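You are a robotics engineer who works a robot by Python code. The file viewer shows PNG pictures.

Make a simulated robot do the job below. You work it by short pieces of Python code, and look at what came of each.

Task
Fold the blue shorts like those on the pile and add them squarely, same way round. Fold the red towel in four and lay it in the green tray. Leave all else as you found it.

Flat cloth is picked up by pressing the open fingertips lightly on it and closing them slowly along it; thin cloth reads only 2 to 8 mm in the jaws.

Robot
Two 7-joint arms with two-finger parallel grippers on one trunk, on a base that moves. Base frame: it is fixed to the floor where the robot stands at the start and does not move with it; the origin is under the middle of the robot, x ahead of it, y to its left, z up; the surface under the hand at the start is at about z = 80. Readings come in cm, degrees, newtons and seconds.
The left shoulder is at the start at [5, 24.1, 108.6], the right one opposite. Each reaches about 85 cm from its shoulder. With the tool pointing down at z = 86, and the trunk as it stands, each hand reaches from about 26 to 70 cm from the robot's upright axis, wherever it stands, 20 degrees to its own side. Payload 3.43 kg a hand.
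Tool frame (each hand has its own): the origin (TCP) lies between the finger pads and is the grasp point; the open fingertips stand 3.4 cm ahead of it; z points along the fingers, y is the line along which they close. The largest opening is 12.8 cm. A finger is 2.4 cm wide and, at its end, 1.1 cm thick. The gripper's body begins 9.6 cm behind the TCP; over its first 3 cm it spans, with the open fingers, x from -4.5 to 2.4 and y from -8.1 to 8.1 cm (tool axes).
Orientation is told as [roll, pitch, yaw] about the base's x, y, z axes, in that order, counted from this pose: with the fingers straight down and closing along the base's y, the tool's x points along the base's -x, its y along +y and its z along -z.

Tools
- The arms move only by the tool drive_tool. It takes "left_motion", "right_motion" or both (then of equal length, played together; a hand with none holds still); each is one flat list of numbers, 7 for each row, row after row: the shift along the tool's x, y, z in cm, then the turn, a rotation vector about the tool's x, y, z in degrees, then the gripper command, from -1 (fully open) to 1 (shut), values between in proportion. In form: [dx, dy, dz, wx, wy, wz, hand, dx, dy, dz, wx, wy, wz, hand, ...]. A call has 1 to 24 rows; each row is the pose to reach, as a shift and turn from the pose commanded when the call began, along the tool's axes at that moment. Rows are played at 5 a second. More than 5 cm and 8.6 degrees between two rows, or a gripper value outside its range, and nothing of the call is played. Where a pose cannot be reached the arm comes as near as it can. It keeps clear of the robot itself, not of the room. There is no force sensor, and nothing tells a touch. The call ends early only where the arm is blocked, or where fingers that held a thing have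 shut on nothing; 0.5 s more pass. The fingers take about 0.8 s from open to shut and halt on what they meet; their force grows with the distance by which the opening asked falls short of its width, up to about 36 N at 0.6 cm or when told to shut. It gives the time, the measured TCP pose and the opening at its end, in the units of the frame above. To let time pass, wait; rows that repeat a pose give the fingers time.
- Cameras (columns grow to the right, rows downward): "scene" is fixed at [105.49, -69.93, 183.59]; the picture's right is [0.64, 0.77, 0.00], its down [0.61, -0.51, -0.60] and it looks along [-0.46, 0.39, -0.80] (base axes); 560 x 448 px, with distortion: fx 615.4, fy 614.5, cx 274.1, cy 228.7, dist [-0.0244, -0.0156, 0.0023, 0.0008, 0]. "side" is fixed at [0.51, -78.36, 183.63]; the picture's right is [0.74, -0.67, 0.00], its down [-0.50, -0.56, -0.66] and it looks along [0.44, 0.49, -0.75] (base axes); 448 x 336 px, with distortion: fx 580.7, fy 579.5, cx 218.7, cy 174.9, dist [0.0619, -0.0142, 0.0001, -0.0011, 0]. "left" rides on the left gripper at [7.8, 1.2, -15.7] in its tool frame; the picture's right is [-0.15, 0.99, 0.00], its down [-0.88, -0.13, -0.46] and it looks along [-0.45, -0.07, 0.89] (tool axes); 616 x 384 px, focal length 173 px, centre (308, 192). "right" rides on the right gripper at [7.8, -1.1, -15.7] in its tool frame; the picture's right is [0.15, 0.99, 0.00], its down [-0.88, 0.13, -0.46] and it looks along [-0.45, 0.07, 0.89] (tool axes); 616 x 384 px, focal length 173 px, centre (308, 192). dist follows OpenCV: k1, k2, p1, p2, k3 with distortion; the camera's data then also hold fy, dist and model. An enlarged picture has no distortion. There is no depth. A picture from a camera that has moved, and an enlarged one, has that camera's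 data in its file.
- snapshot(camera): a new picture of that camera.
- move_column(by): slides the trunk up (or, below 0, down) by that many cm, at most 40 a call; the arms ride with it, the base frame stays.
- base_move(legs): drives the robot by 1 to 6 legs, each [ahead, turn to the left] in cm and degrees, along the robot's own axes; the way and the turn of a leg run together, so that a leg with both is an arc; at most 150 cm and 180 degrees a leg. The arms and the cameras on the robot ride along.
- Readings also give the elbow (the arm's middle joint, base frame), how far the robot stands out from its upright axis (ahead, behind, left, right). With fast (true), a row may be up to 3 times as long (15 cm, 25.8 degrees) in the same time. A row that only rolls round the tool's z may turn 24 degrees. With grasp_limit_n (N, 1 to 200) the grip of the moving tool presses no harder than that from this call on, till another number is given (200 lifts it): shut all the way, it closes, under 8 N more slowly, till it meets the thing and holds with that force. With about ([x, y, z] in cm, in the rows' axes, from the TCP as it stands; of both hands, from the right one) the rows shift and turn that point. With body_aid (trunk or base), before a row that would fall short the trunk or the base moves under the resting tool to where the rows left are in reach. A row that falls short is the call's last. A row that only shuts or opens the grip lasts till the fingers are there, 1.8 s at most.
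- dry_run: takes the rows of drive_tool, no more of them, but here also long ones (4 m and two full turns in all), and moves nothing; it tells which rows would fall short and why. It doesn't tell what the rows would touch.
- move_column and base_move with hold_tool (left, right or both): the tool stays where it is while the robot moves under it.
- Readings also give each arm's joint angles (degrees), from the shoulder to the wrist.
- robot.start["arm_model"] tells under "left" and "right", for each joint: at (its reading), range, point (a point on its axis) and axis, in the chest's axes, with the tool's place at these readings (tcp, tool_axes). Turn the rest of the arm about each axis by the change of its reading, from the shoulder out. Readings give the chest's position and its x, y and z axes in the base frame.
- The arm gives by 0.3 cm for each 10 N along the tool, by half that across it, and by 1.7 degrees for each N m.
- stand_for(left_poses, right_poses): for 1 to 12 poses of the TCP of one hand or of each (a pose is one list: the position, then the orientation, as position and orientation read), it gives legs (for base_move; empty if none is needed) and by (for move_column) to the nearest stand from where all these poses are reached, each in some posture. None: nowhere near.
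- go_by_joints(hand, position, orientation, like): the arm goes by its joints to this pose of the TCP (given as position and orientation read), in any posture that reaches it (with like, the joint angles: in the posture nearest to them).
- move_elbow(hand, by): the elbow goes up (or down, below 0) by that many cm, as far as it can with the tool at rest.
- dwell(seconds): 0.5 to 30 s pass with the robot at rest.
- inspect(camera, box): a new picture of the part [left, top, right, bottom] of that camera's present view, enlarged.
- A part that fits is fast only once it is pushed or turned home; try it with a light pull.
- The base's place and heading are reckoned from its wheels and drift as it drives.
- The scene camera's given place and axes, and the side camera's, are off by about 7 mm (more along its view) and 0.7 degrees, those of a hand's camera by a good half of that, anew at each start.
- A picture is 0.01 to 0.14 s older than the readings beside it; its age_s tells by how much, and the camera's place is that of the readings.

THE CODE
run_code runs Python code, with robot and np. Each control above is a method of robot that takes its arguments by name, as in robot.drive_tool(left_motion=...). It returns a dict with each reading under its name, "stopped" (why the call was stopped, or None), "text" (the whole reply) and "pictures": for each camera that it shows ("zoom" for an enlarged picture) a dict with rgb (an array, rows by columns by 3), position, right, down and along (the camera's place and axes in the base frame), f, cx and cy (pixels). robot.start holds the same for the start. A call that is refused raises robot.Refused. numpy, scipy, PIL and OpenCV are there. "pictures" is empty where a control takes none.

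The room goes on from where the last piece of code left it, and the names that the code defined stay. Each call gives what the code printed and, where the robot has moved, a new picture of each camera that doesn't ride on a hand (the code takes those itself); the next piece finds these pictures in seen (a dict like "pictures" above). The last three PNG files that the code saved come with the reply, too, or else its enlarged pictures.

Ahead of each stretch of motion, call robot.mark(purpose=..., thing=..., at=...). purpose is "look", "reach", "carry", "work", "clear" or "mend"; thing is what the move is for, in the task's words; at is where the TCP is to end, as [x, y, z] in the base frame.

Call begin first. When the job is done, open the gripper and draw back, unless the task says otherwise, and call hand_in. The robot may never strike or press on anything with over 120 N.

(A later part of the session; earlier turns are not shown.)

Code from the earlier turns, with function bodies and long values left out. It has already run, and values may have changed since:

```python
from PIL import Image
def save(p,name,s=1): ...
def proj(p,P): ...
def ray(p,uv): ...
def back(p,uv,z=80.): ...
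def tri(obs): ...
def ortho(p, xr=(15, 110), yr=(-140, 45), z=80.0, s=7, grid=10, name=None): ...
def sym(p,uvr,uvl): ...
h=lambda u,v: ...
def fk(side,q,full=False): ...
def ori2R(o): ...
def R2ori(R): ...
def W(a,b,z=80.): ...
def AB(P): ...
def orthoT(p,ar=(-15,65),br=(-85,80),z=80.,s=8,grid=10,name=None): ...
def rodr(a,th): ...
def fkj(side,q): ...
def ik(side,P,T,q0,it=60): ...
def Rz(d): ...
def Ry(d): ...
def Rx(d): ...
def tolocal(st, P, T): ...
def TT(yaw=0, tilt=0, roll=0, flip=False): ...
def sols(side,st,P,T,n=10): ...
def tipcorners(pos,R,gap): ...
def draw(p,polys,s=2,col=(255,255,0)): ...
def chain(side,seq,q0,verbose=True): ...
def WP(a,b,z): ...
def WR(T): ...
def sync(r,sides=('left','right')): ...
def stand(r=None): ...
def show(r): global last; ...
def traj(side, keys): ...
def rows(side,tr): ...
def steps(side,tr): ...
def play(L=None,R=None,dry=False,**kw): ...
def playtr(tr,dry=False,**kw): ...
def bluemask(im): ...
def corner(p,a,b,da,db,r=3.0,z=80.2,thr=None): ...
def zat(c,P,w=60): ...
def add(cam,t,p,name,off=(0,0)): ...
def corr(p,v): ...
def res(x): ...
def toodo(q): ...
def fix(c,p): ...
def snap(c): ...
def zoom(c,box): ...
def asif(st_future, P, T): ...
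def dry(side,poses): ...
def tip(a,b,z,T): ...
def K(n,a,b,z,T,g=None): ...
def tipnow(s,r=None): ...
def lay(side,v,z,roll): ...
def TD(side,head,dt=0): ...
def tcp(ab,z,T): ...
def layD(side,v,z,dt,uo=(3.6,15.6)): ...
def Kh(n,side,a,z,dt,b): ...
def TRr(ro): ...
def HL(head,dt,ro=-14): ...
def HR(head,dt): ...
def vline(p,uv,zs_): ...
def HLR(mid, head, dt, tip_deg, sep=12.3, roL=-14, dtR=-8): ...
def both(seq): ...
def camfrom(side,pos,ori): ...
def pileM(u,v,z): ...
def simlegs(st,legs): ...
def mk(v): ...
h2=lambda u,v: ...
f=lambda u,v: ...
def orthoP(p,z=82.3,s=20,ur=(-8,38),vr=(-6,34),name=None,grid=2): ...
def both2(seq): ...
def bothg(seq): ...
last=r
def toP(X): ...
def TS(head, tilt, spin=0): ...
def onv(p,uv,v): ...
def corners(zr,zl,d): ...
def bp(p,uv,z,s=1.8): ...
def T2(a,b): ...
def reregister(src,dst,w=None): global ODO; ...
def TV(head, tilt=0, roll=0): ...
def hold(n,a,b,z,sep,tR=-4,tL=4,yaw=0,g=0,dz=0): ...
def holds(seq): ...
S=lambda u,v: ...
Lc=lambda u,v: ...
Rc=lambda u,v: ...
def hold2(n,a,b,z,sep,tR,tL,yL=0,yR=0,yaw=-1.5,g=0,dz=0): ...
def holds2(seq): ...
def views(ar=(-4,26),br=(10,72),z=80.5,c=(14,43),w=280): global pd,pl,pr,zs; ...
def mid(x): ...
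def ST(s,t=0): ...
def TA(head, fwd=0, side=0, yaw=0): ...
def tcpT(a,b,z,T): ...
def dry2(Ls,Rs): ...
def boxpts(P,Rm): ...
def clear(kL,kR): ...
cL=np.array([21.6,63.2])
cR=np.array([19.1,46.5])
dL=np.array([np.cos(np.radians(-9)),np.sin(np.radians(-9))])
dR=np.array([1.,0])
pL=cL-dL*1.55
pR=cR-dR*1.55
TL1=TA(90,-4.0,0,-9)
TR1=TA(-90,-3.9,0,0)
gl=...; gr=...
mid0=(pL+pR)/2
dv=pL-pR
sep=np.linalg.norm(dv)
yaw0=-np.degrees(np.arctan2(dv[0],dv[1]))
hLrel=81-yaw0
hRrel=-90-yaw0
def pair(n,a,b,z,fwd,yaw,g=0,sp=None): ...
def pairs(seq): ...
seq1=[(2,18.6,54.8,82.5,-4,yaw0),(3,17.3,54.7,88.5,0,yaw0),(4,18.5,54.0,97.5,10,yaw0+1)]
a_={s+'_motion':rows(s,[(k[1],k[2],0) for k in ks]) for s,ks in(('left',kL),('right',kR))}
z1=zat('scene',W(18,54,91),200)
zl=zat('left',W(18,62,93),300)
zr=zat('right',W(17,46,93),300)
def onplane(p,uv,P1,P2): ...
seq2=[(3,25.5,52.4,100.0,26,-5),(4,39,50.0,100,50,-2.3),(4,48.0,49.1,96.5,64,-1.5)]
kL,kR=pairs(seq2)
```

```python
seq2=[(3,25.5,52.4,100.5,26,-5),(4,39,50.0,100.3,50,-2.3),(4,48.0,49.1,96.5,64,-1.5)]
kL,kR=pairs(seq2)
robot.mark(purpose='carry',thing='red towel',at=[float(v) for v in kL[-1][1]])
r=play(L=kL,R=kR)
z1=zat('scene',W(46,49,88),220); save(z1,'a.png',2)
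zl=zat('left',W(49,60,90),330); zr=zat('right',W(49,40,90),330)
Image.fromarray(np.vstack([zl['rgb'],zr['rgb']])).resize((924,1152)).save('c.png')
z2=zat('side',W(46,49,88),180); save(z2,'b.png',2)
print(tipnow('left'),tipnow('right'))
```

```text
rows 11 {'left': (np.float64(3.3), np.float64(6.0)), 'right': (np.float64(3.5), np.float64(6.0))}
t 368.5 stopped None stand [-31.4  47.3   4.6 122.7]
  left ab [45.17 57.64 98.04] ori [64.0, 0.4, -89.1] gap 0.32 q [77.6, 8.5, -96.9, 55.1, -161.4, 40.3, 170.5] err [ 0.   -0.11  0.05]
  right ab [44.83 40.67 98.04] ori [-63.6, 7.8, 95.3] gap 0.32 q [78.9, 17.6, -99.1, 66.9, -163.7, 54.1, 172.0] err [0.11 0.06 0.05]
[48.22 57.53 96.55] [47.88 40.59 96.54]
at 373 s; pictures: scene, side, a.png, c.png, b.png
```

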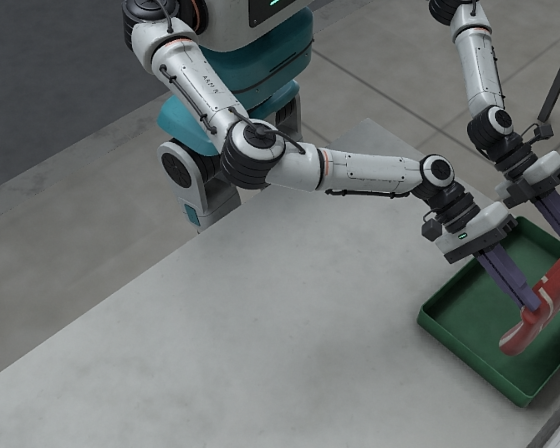

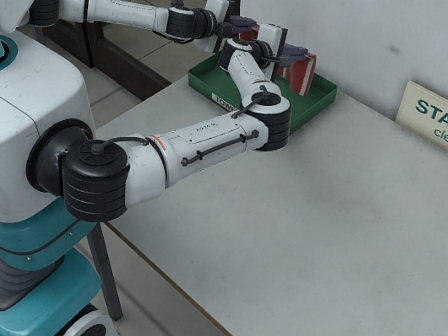

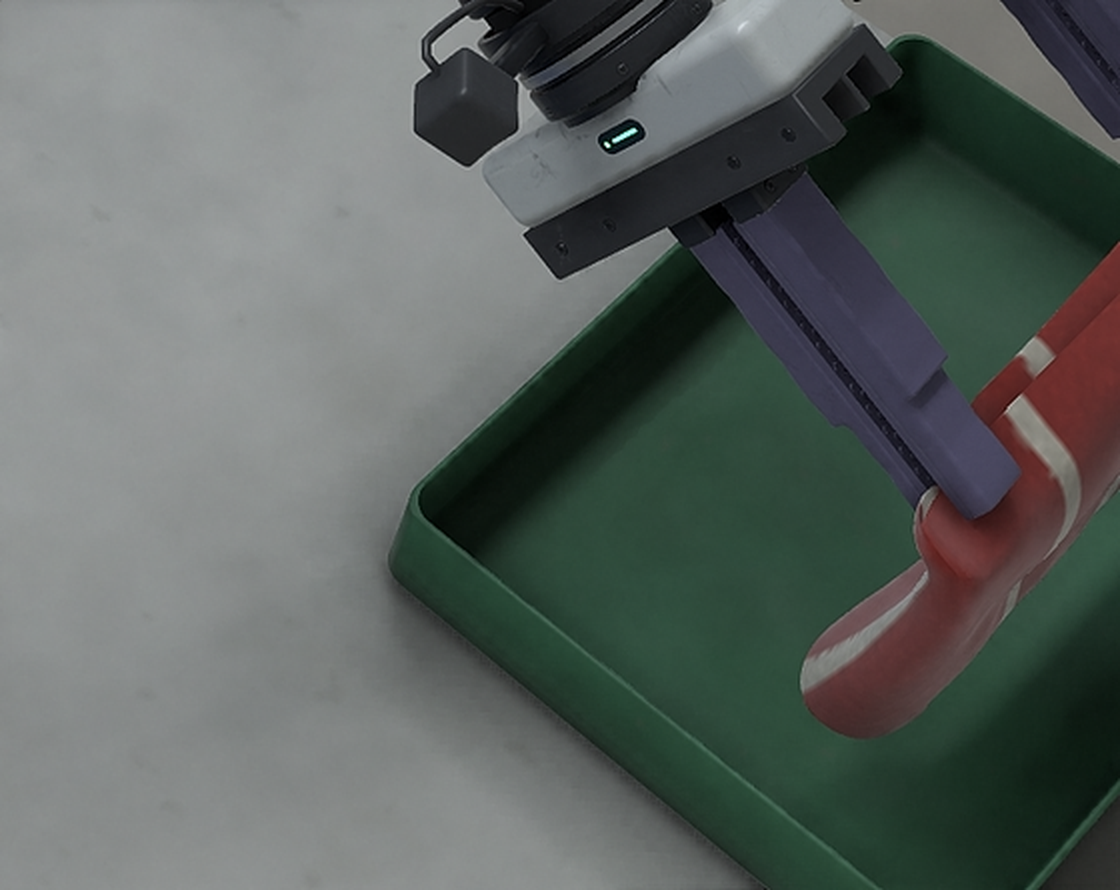

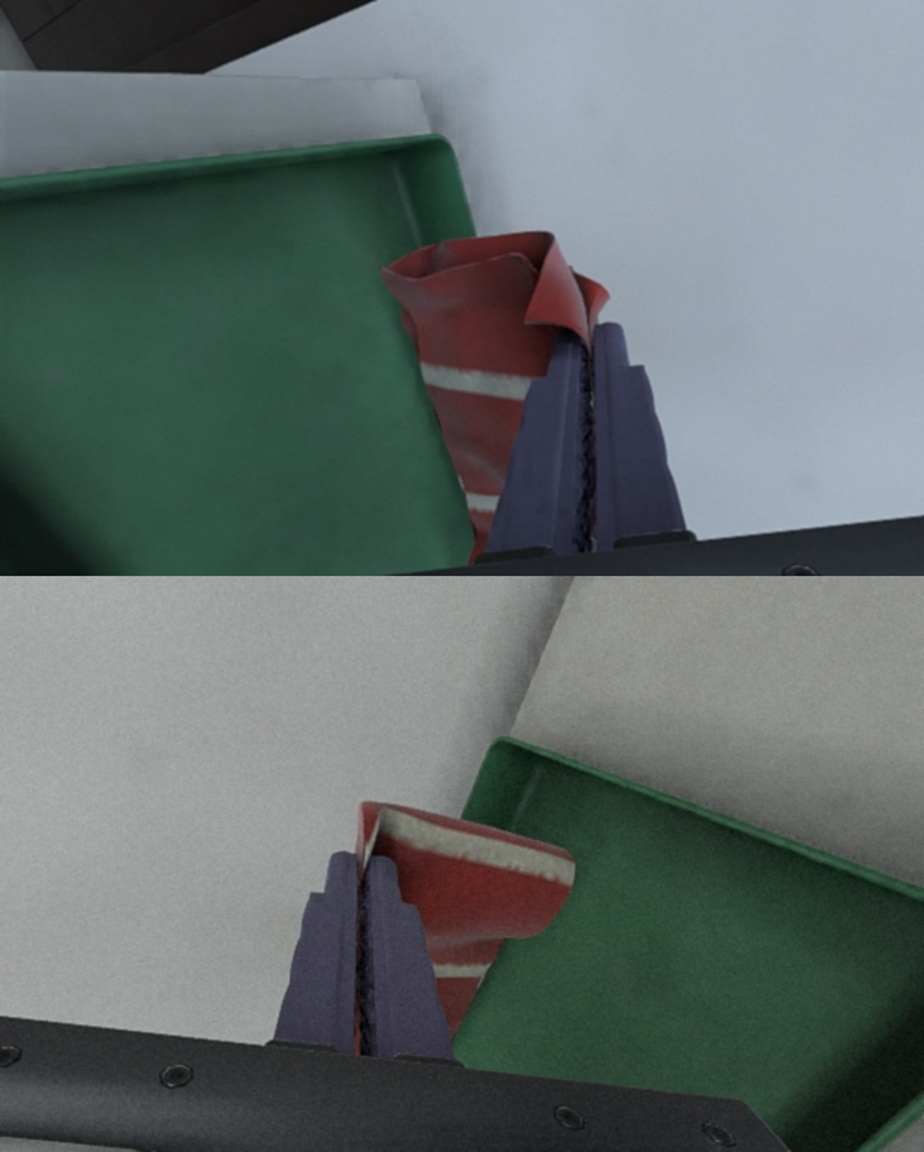

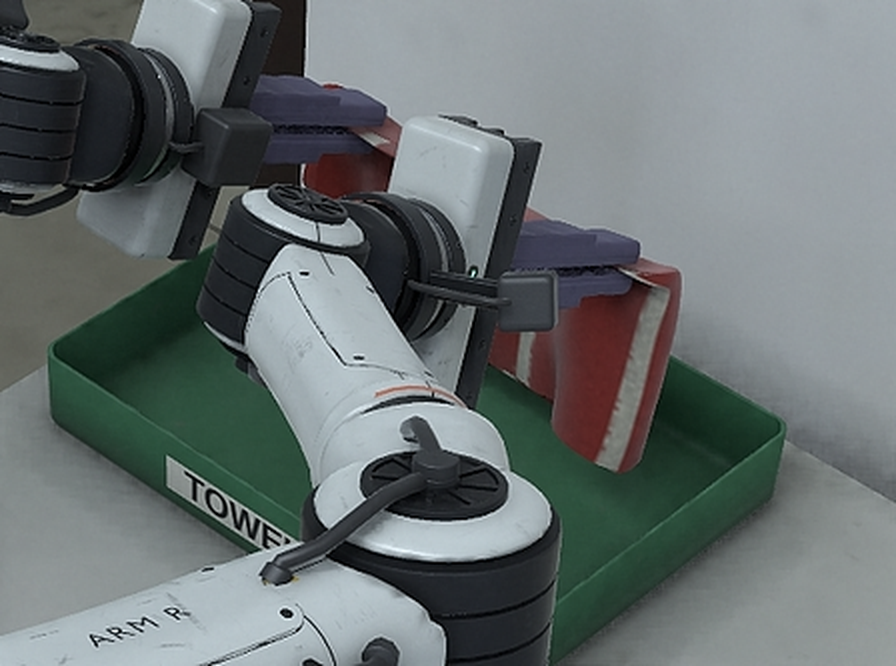

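```python
def T3(*obs):
    A=np.zeros((3,3));b=np.zeros(3)
    for p,uv in obs:
        d=ray(p,uv); d=d/np.linalg.norm(d); M=np.eye(3)-np.outer(d,d); A+=M; b+=M@p['position']
    X=np.linalg.solve(A,b); return AB(X).round(1),[float(np.linalg.norm(np.cross(X-p['position'],ray(p,uv)/np.linalg.norm(ray(p,uv)))).round(2)) for p,uv in obs]
print('stripe bottom',T3((z1,(404,345)),(z2,(306,235)),(zr,(382,200))))
print('bulge',T3((z2,(279,220)),(zr,(355,240))))
print('stripe2 bottom', T3((z2,(261,190)),(zr,(325,264))))
for a_ in(48,50,52):
    d=ray(zl,(257,181)); P0=AB(zl['position']); P1=AB(zl['position']+d); t=(a_-P0[0])/(P1[0]-P0[0]); print((P0+t*(P1-P0)).round(1))
for a_ in(49,50,51):
    d=ray(zl,(367,155)); P0=AB(zl['position']); P1=AB(zl['position']+d); t=(a_-P0[0])/(P1[0]-P0[0]); print('top',(P0+t*(P1-P0)).round(1))
print(zl['rgb'].shape)
```

```text
stripe bottom (array([46.8, 38.6, 84.4]), [0.22, 0.38, 0.48])
bulge (array([50.7, 44.8, 80.2]), [0.25, 0.25])
stripe2 bottom (array([50. , 47.1, 83.6]), [0.25, 0.25])
[48.  61.3 86.8]
[50.  60.7 84.3]
[52.  60.2 81.9]
top [49.  62.1 95.2]
top [50.  61.9 94.6]
top [51.  61.7 93.9]
(384, 616, 3)
at 373 s; pictures: none, as the robot has not moved
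```

```python
seq3=[(2,50.0,49.4,93.8,62,-1.5),(1,49.6,49.4,92.4,60,-1.5),(2,46.6,49.4,91.2,56,-1.5),(2,43.6,49.4,89.6,51,-1.5)]
seq4=[(2,41.2,49.4,87.0,46,-1.5),(2,39.8,49.4,84.2,41,-1.5),(2,39.0,49.4,82.0,37,-1.5)]
kL,kR=pairs(seq3+seq4)
r=play(L=kL,R=kR,dry=True)
if 'every row is in reach' in r['text']:
    kL,kR=pairs(seq3)
    robot.mark(purpose='carry',thing='red towel',at=[float(v) for v in pairs(seq4)[0][-1][1]])
    r=play(L=kL,R=kR)
    z1=zat('scene',W(46,47,85),200); save(z1,'a.png',2)
    zl=zat('left',W(46,60,85),330); zr=zat('right',W(46,40,85),330)
    Image.fromarray(np.vstack([zl['rgb'],zr['rgb']])).resize((924,1152)).save('c.png')
    z2=zat('side',W(46,49,85),160); save(z2,'b.png',2)
    print(tipnow('left'),tipnow('right'))
```

```text
rows 13 {'left': (np.float64(2.0), np.float64(2.5)), 'right': (np.float64(2.0), np.float64(2.5))}
every row is in reach
rows 7 {'left': (np.float64(2.0), np.float64(2.5)), 'right': (np.float64(2.0), np.float64(2.5))}
t 379.7 stopped None stand [-31.4  47.3   4.6 122.8]
  left ab [41.13 57.97 91.7 ] ori [51.1, 0.4, -88.8] gap 0.32 q [75.9, 9.8, -97.9, 58.0, -146.8, 44.4, 161.0] err [-0.05 -0.07 -0.04]
  right ab [40.78 40.94 91.69] ori [-50.9, 6.4, 97.2] gap 0.32 q [76.6, 18.3, -99.2, 68.8, -151.5, 55.2, 165.8] err [ 0.04  0.04 -0.05]
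[43.78 57.9  89.56] [43.43 40.9  89.56]
at 380 s; pictures: scene, side, a.png, c.png, b.png
```

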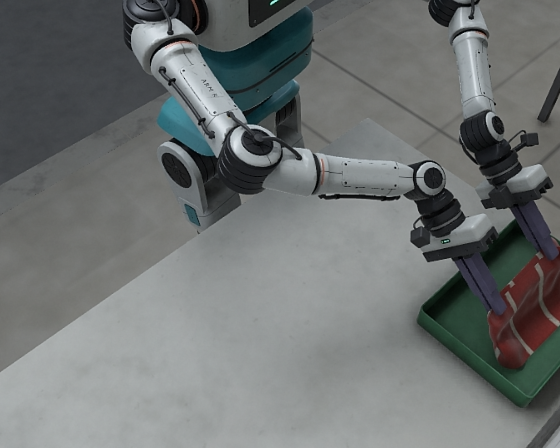

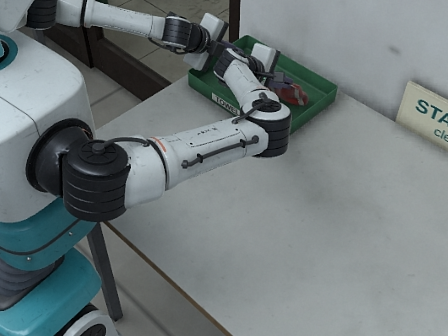

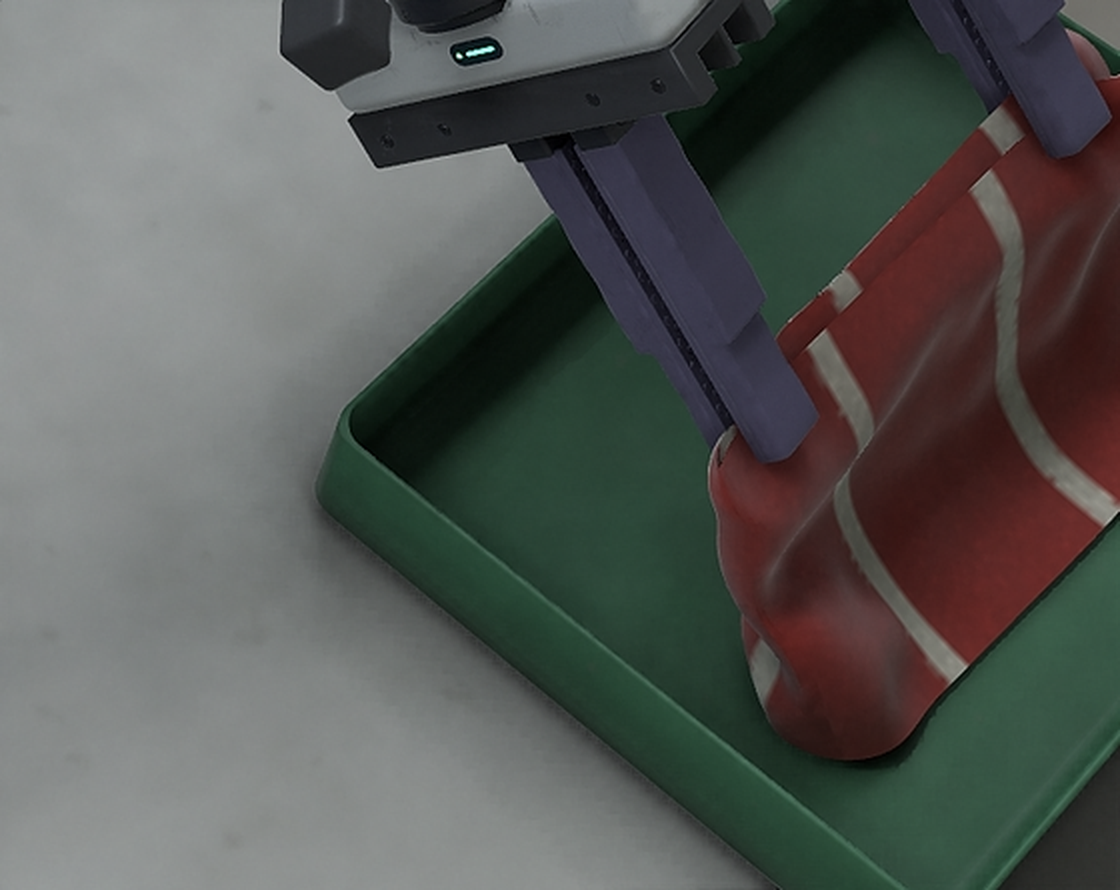

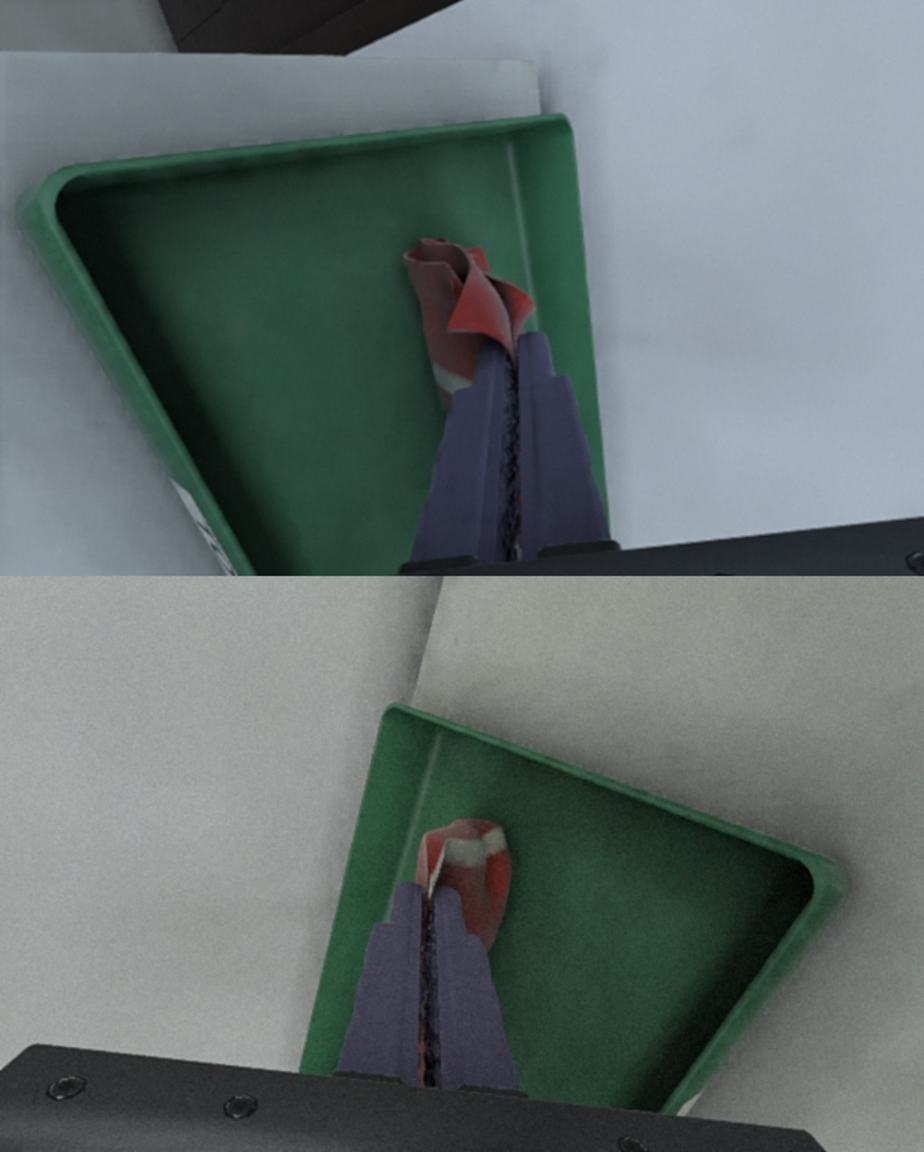

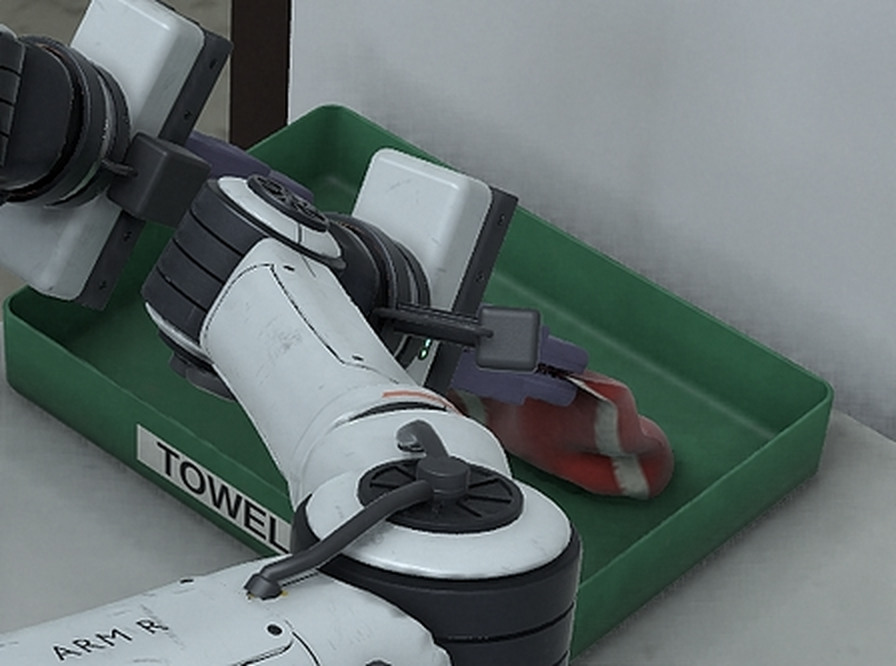

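```python
seq4=[(2,41.0,49.6,87.2,46,-1.5),(2,39.5,49.7,84.4,41,-1.5),(2,38.9,49.8,82.1,37,-1.5)]
kL,kR=pairs(seq4)
robot.mark(purpose='carry',thing='red towel',at=[float(v) for v in kL[-1][1]])
r=play(L=kL,R=kR)
def trayviews():
    global z1,z2,zl,zr
    z1=zat('scene',W(44,47,83),200); save(z1,'a.png',2)
    zl=zat('left',W(44,58,81),300); zr=zat('right',W(44,42,81),300)
    Image.fromarray(np.vstack([zl['rgb'],zr['rgb']])).resize((924,1152),Image.LANCZOS).save('c.png')
    z2=zat('side',W(44,49,83),160); save(z2,'b.png',2)
    print(tipnow('left'),tipnow('right'))
trayviews()
```

```text
rows 6 {'left': (np.float64(1.7), np.float64(2.5)), 'right': (np.float64(1.7), np.float64(2.5))}
t 381.5 stopped None stand [-31.4  47.3   4.6 122.8]
  left ab [37.08 58.36 84.81] ori [36.9, -0.1, -89.2] gap 0.3 q [73.1, 8.5, -98.6, 53.8, -130.0, 46.5, 148.3] err [-0.   -0.06 -0.01]
  right ab [36.69 41.34 84.76] ori [-36.7, 4.9, 98.3] gap 0.32 q [72.3, 16.3, -97.4, 64.5, -138.2, 55.9, 156.2] err [ 0.06  0.05 -0.06]
[39.11 58.28 82.09] [38.74 41.29 82.04]
at 382 s; pictures: scene, side, a.png, c.png, b.png
```

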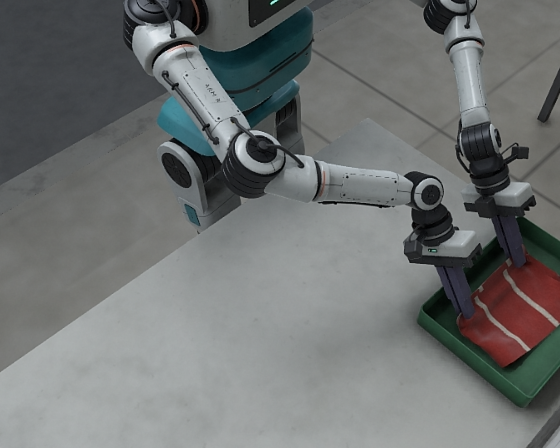

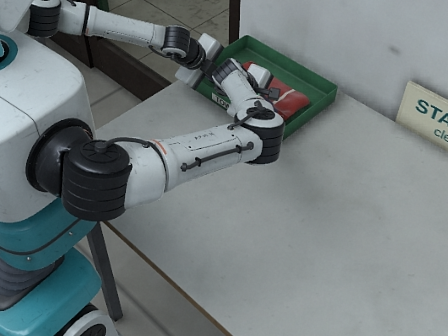

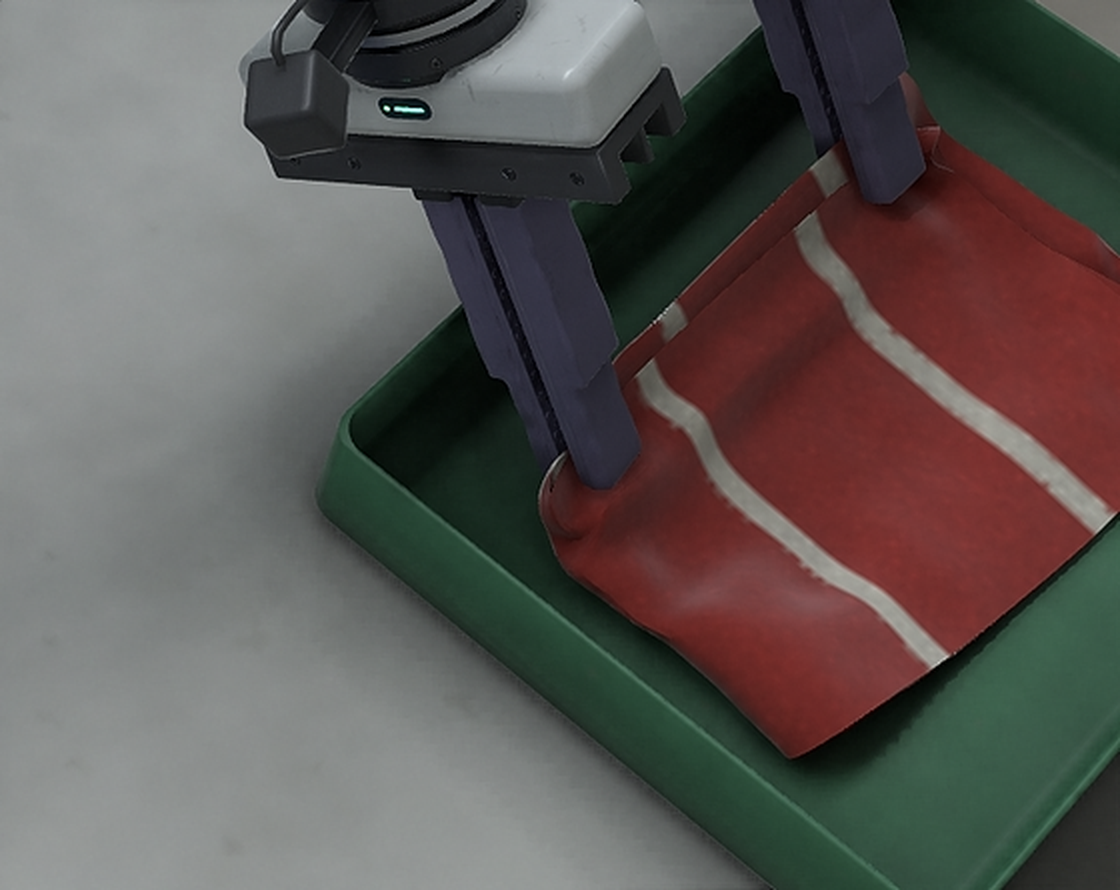

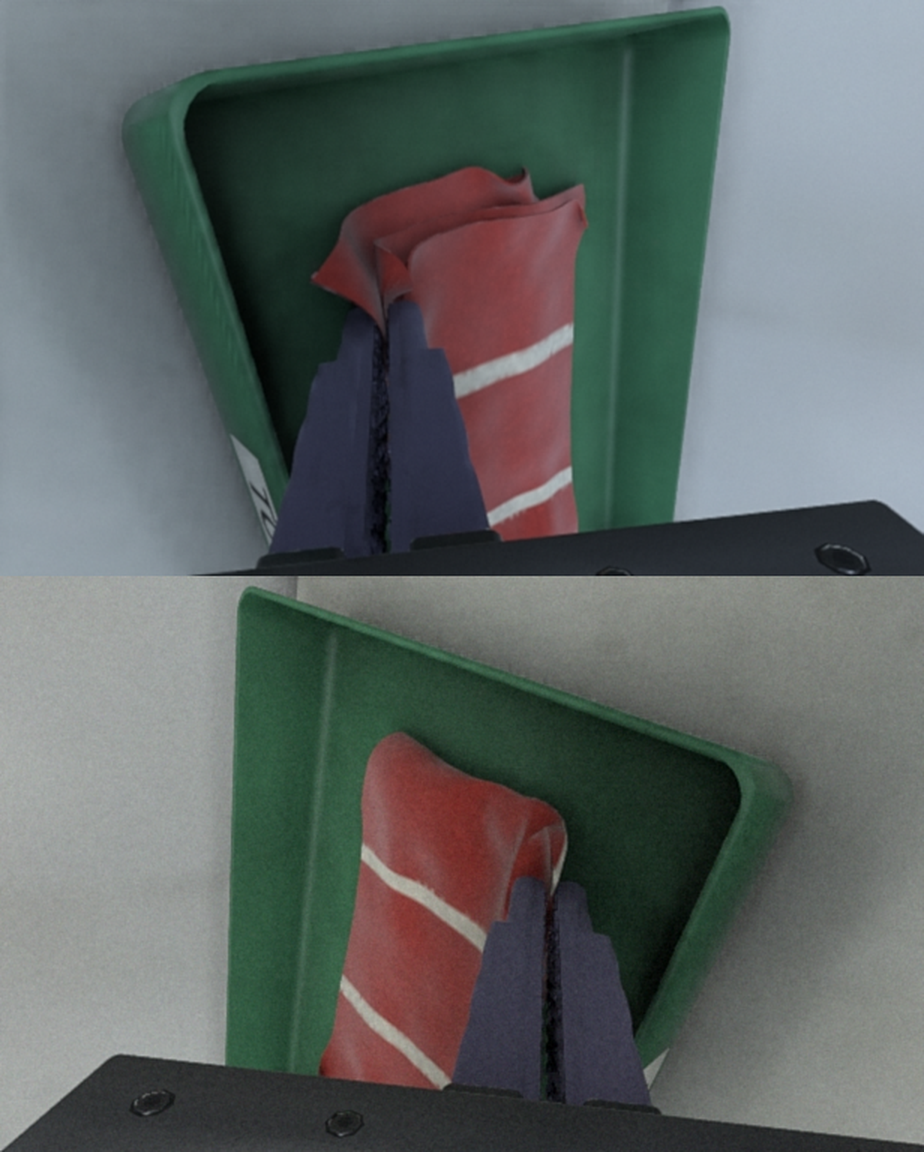

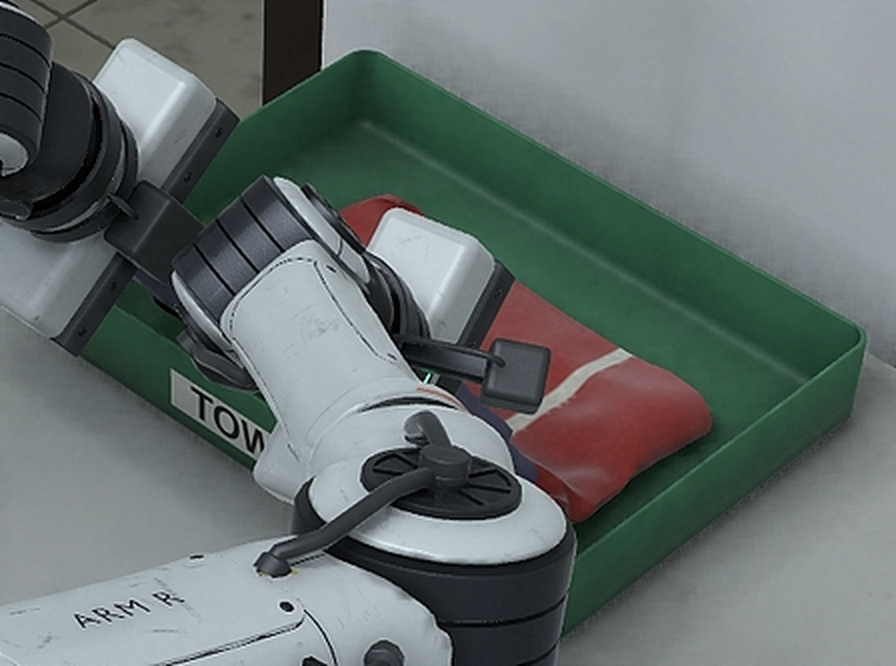

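```python
seq5=[(1,39.1,49.8,82.0,37,-1.5,0.8),(3,39.8,49.8,82.5,36,-1.5,2.4),(3,37.6,49.8,86.2,33,-1.5,2.6),(4,32.5,49.8,94.5,22,-1.5,5.0,18.5)]
kL,kR=pairs(seq5)
r=play(L=kL,R=kR,dry=True)
if 'every row is in reach' in r['text']:
    robot.mark(purpose='clear',thing='red towel',at=[float(v) for v in kL[-1][1]])
    r=play(L=kL,R=kR)
    trayviews()
```

```text
rows 11 {'left': (np.float64(2.9), np.float64(2.8)), 'right': (np.float64(2.9), np.float64(2.8))}
every row is in reach
rows 11 {'left': (np.float64(2.9), np.float64(2.8)), 'right': (np.float64(2.9), np.float64(2.8))}
t 384.3 stopped None stand [-31.4  47.3   4.6 122.7]
  left ab [31.49 59.07 97.66] ori [22.1, 0.2, -89.1] gap 5.01 q [86.4, 15.4, -90.1, 68.9, -109.6, 73.0, 139.3] err [ 0.03 -0.01  0.01]
  right ab [31.   40.56 97.63] ori [-22.0, 3.2, 99.6] gap 5.04 q [85.8, 23.3, -89.5, 79.1, -113.6, 78.0, 146.0] err [ 0.01 -0.02 -0.02]
[32.77 59.04 94.51] [32.28 40.54 94.48]
at 384 s; pictures: scene, side, a.png, c.png, b.png
```

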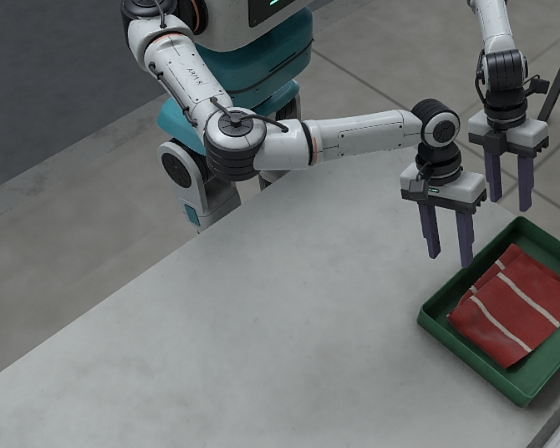

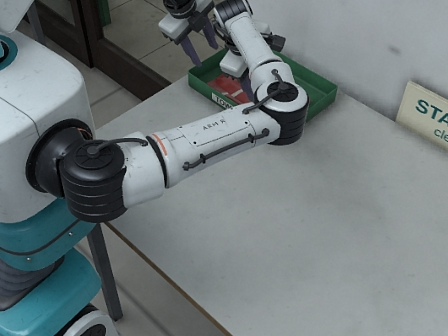

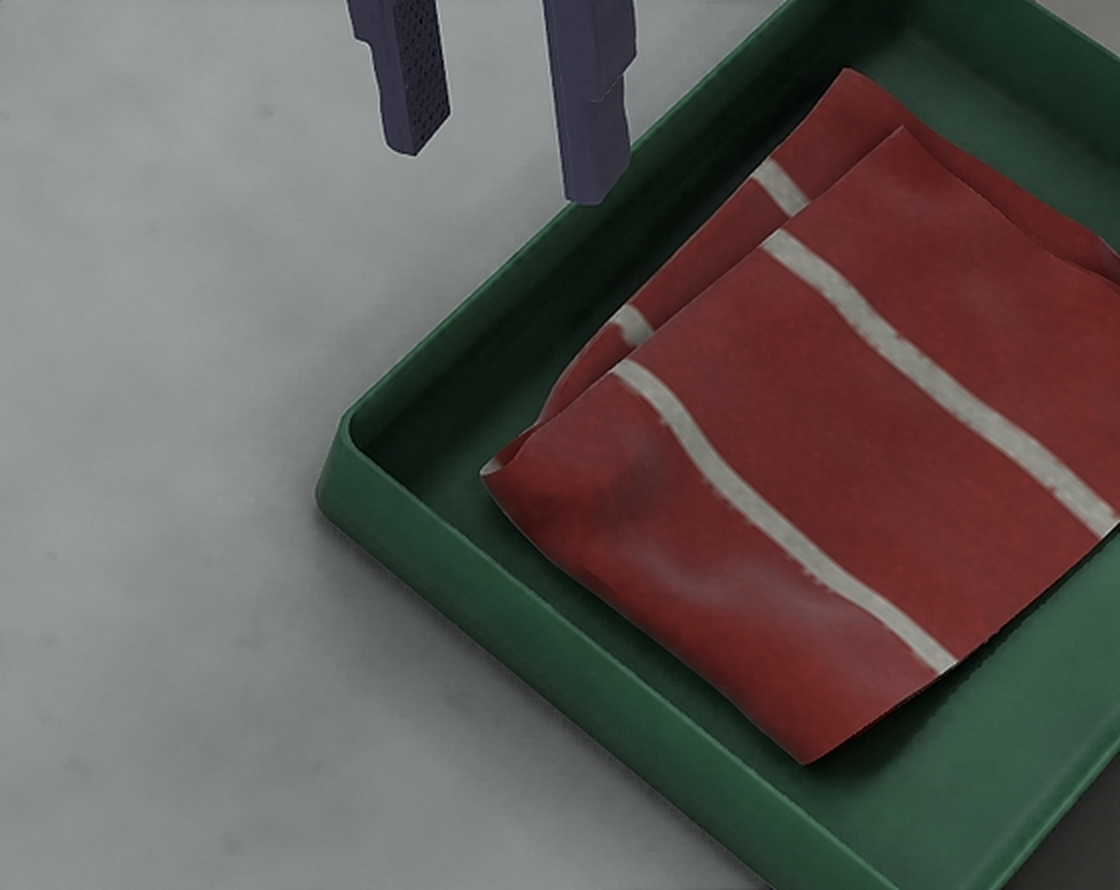

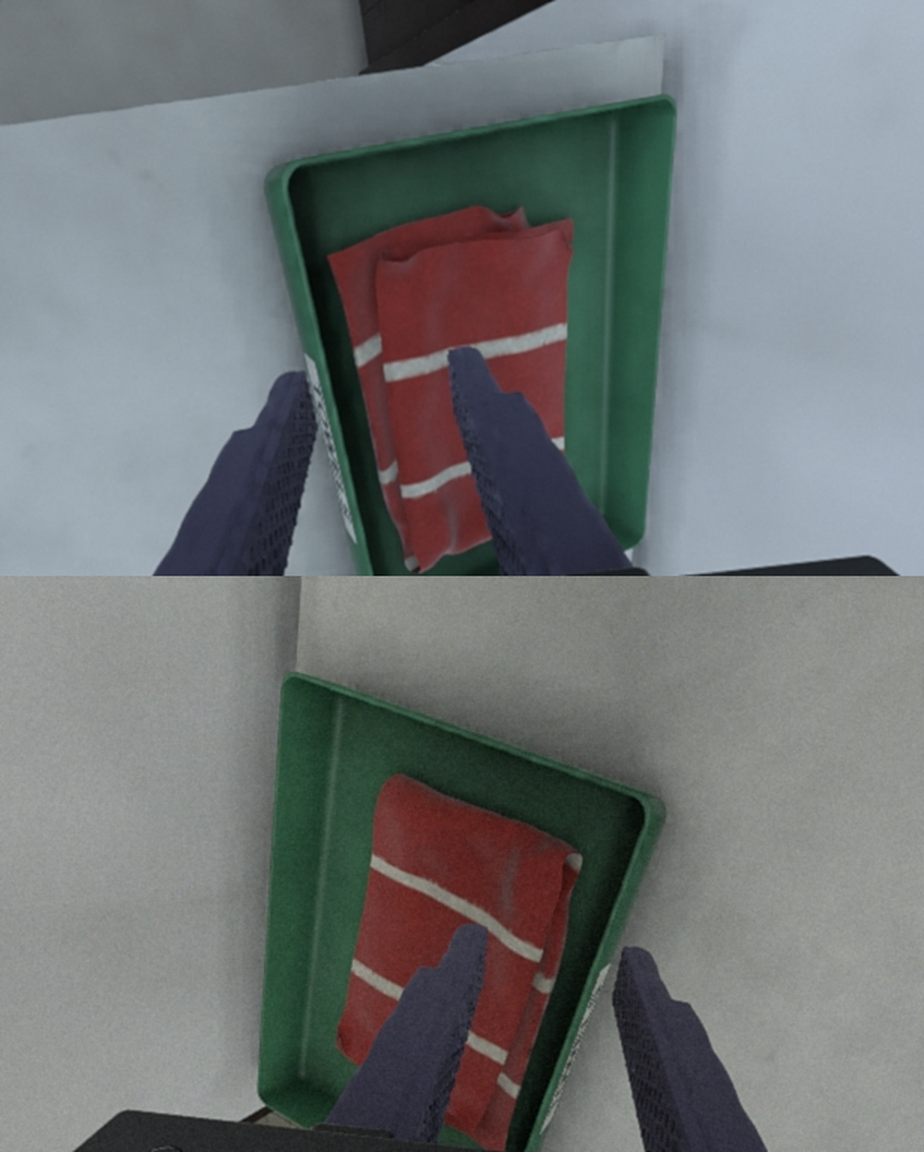

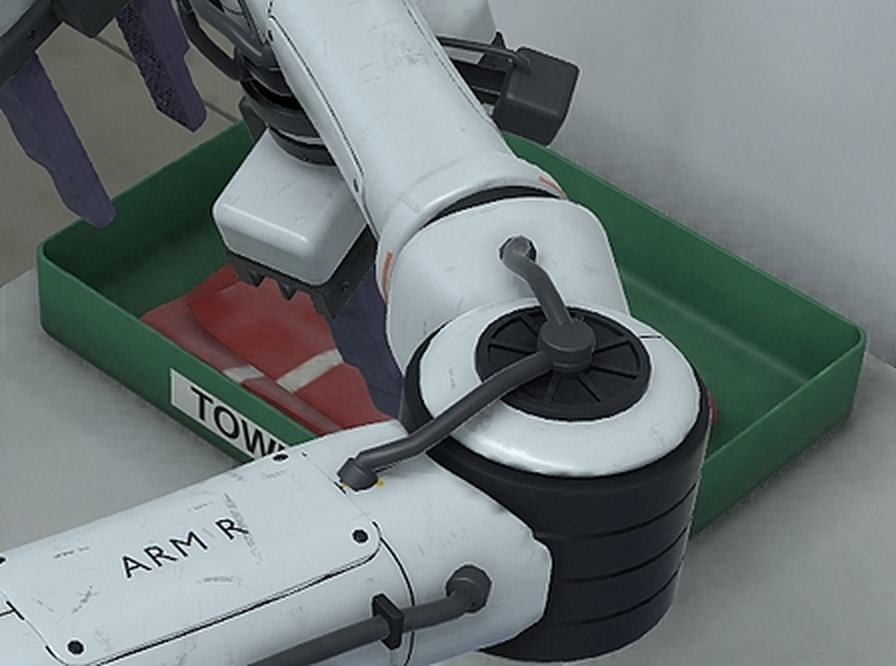

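```python
zl=zat('left',W(43,57,81),200); zr=zat('right',W(43,43,81),200)
i1=orthoT(zl,(31,56),(33,68),81.0,s=28,grid=2); i2=orthoT(zr,(31,56),(33,68),81.0,s=28,grid=2); i3=orthoT(z1,(31,56),(33,68),81.0,s=28,grid=2)
Image.fromarray(np.vstack([i1,i2])).save('o.png'); Image.fromarray(i3).save('t.png')
zz=zat('left',W(44,62,81),110); save(zz,'c.png',2)
```

```text
at 384 s; pictures: o.png, t.png, c.png
```

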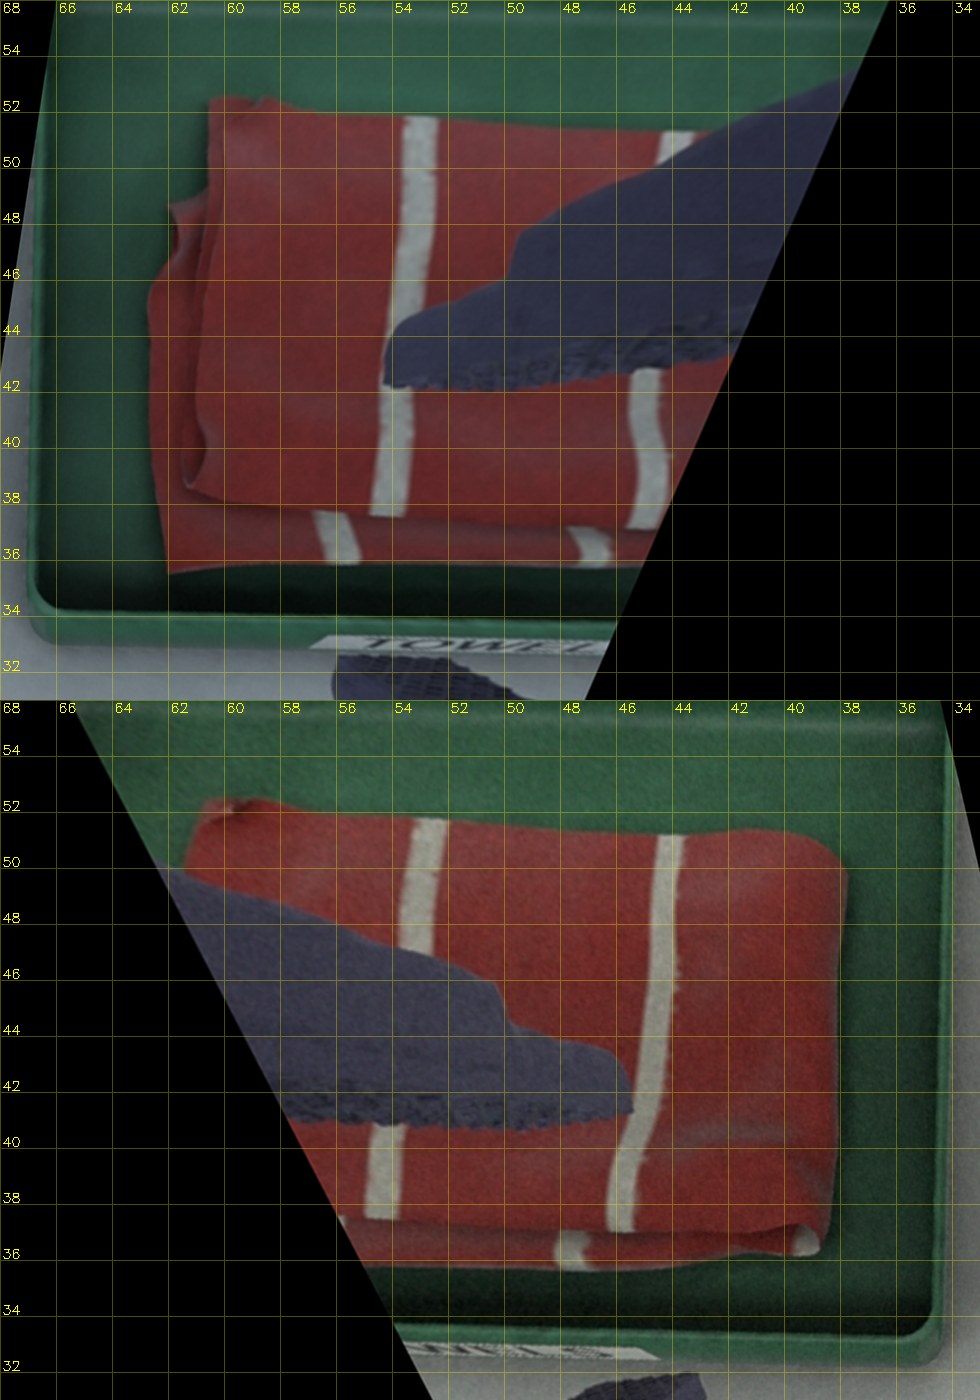

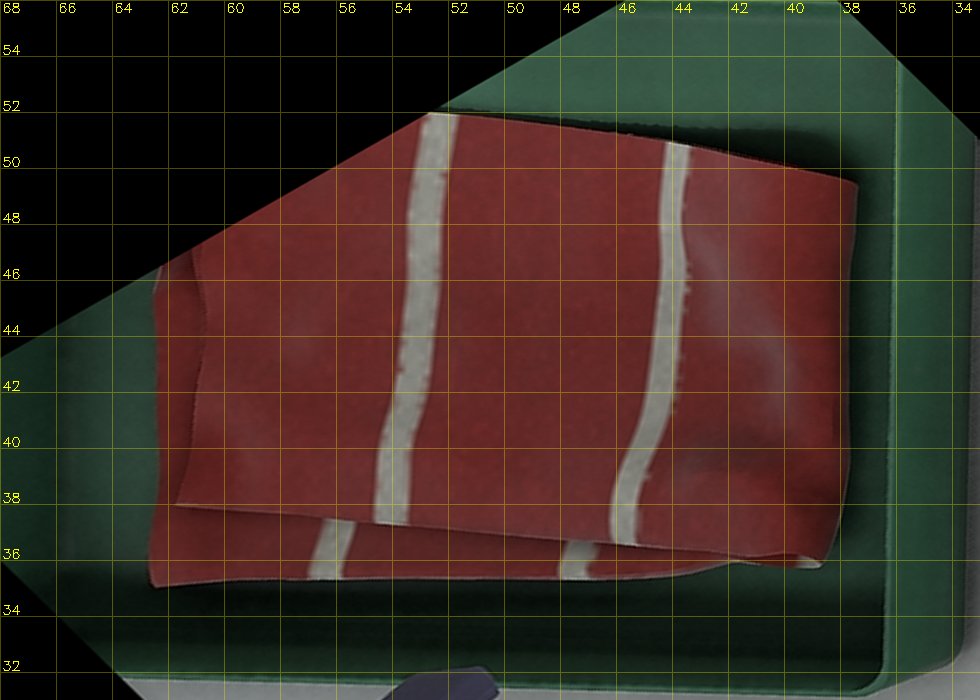

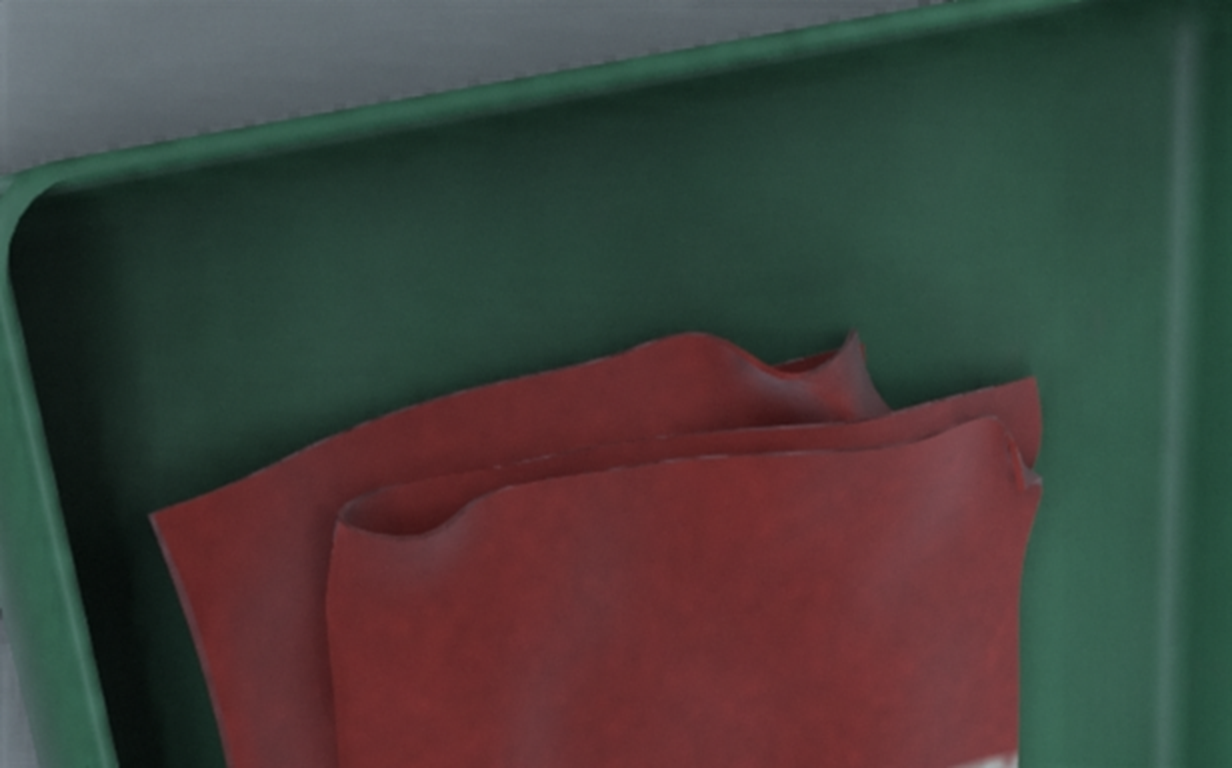

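```python
print('upper corner',T3((z1,(903/2,125/2)),(zz,(340/2,515/2))))
print('lower corner',T3((z1,(848/2,68/2)),(zz,(152/2,515/2))))
za=zat('scene',W(38,56,81.5),95); save(za,'a.png',2)
zb=zat('side',W(38,57,81.5),75); save(zb,'b.png',2)
zc=zat('left',W(39,58,81.5),105); save(zc,'c.png',2)
print(AB(zc['position']))
```

```text
upper corner (array([38.3, 61.3, 81.7]), [0.17, 0.17])
lower corner (array([35.3, 62. , 81.6]), [0.06, 0.06])
[ 27.23932601  66.43223641 111.66296444]
at 384 s; pictures: a.png, b.png, c.png
```

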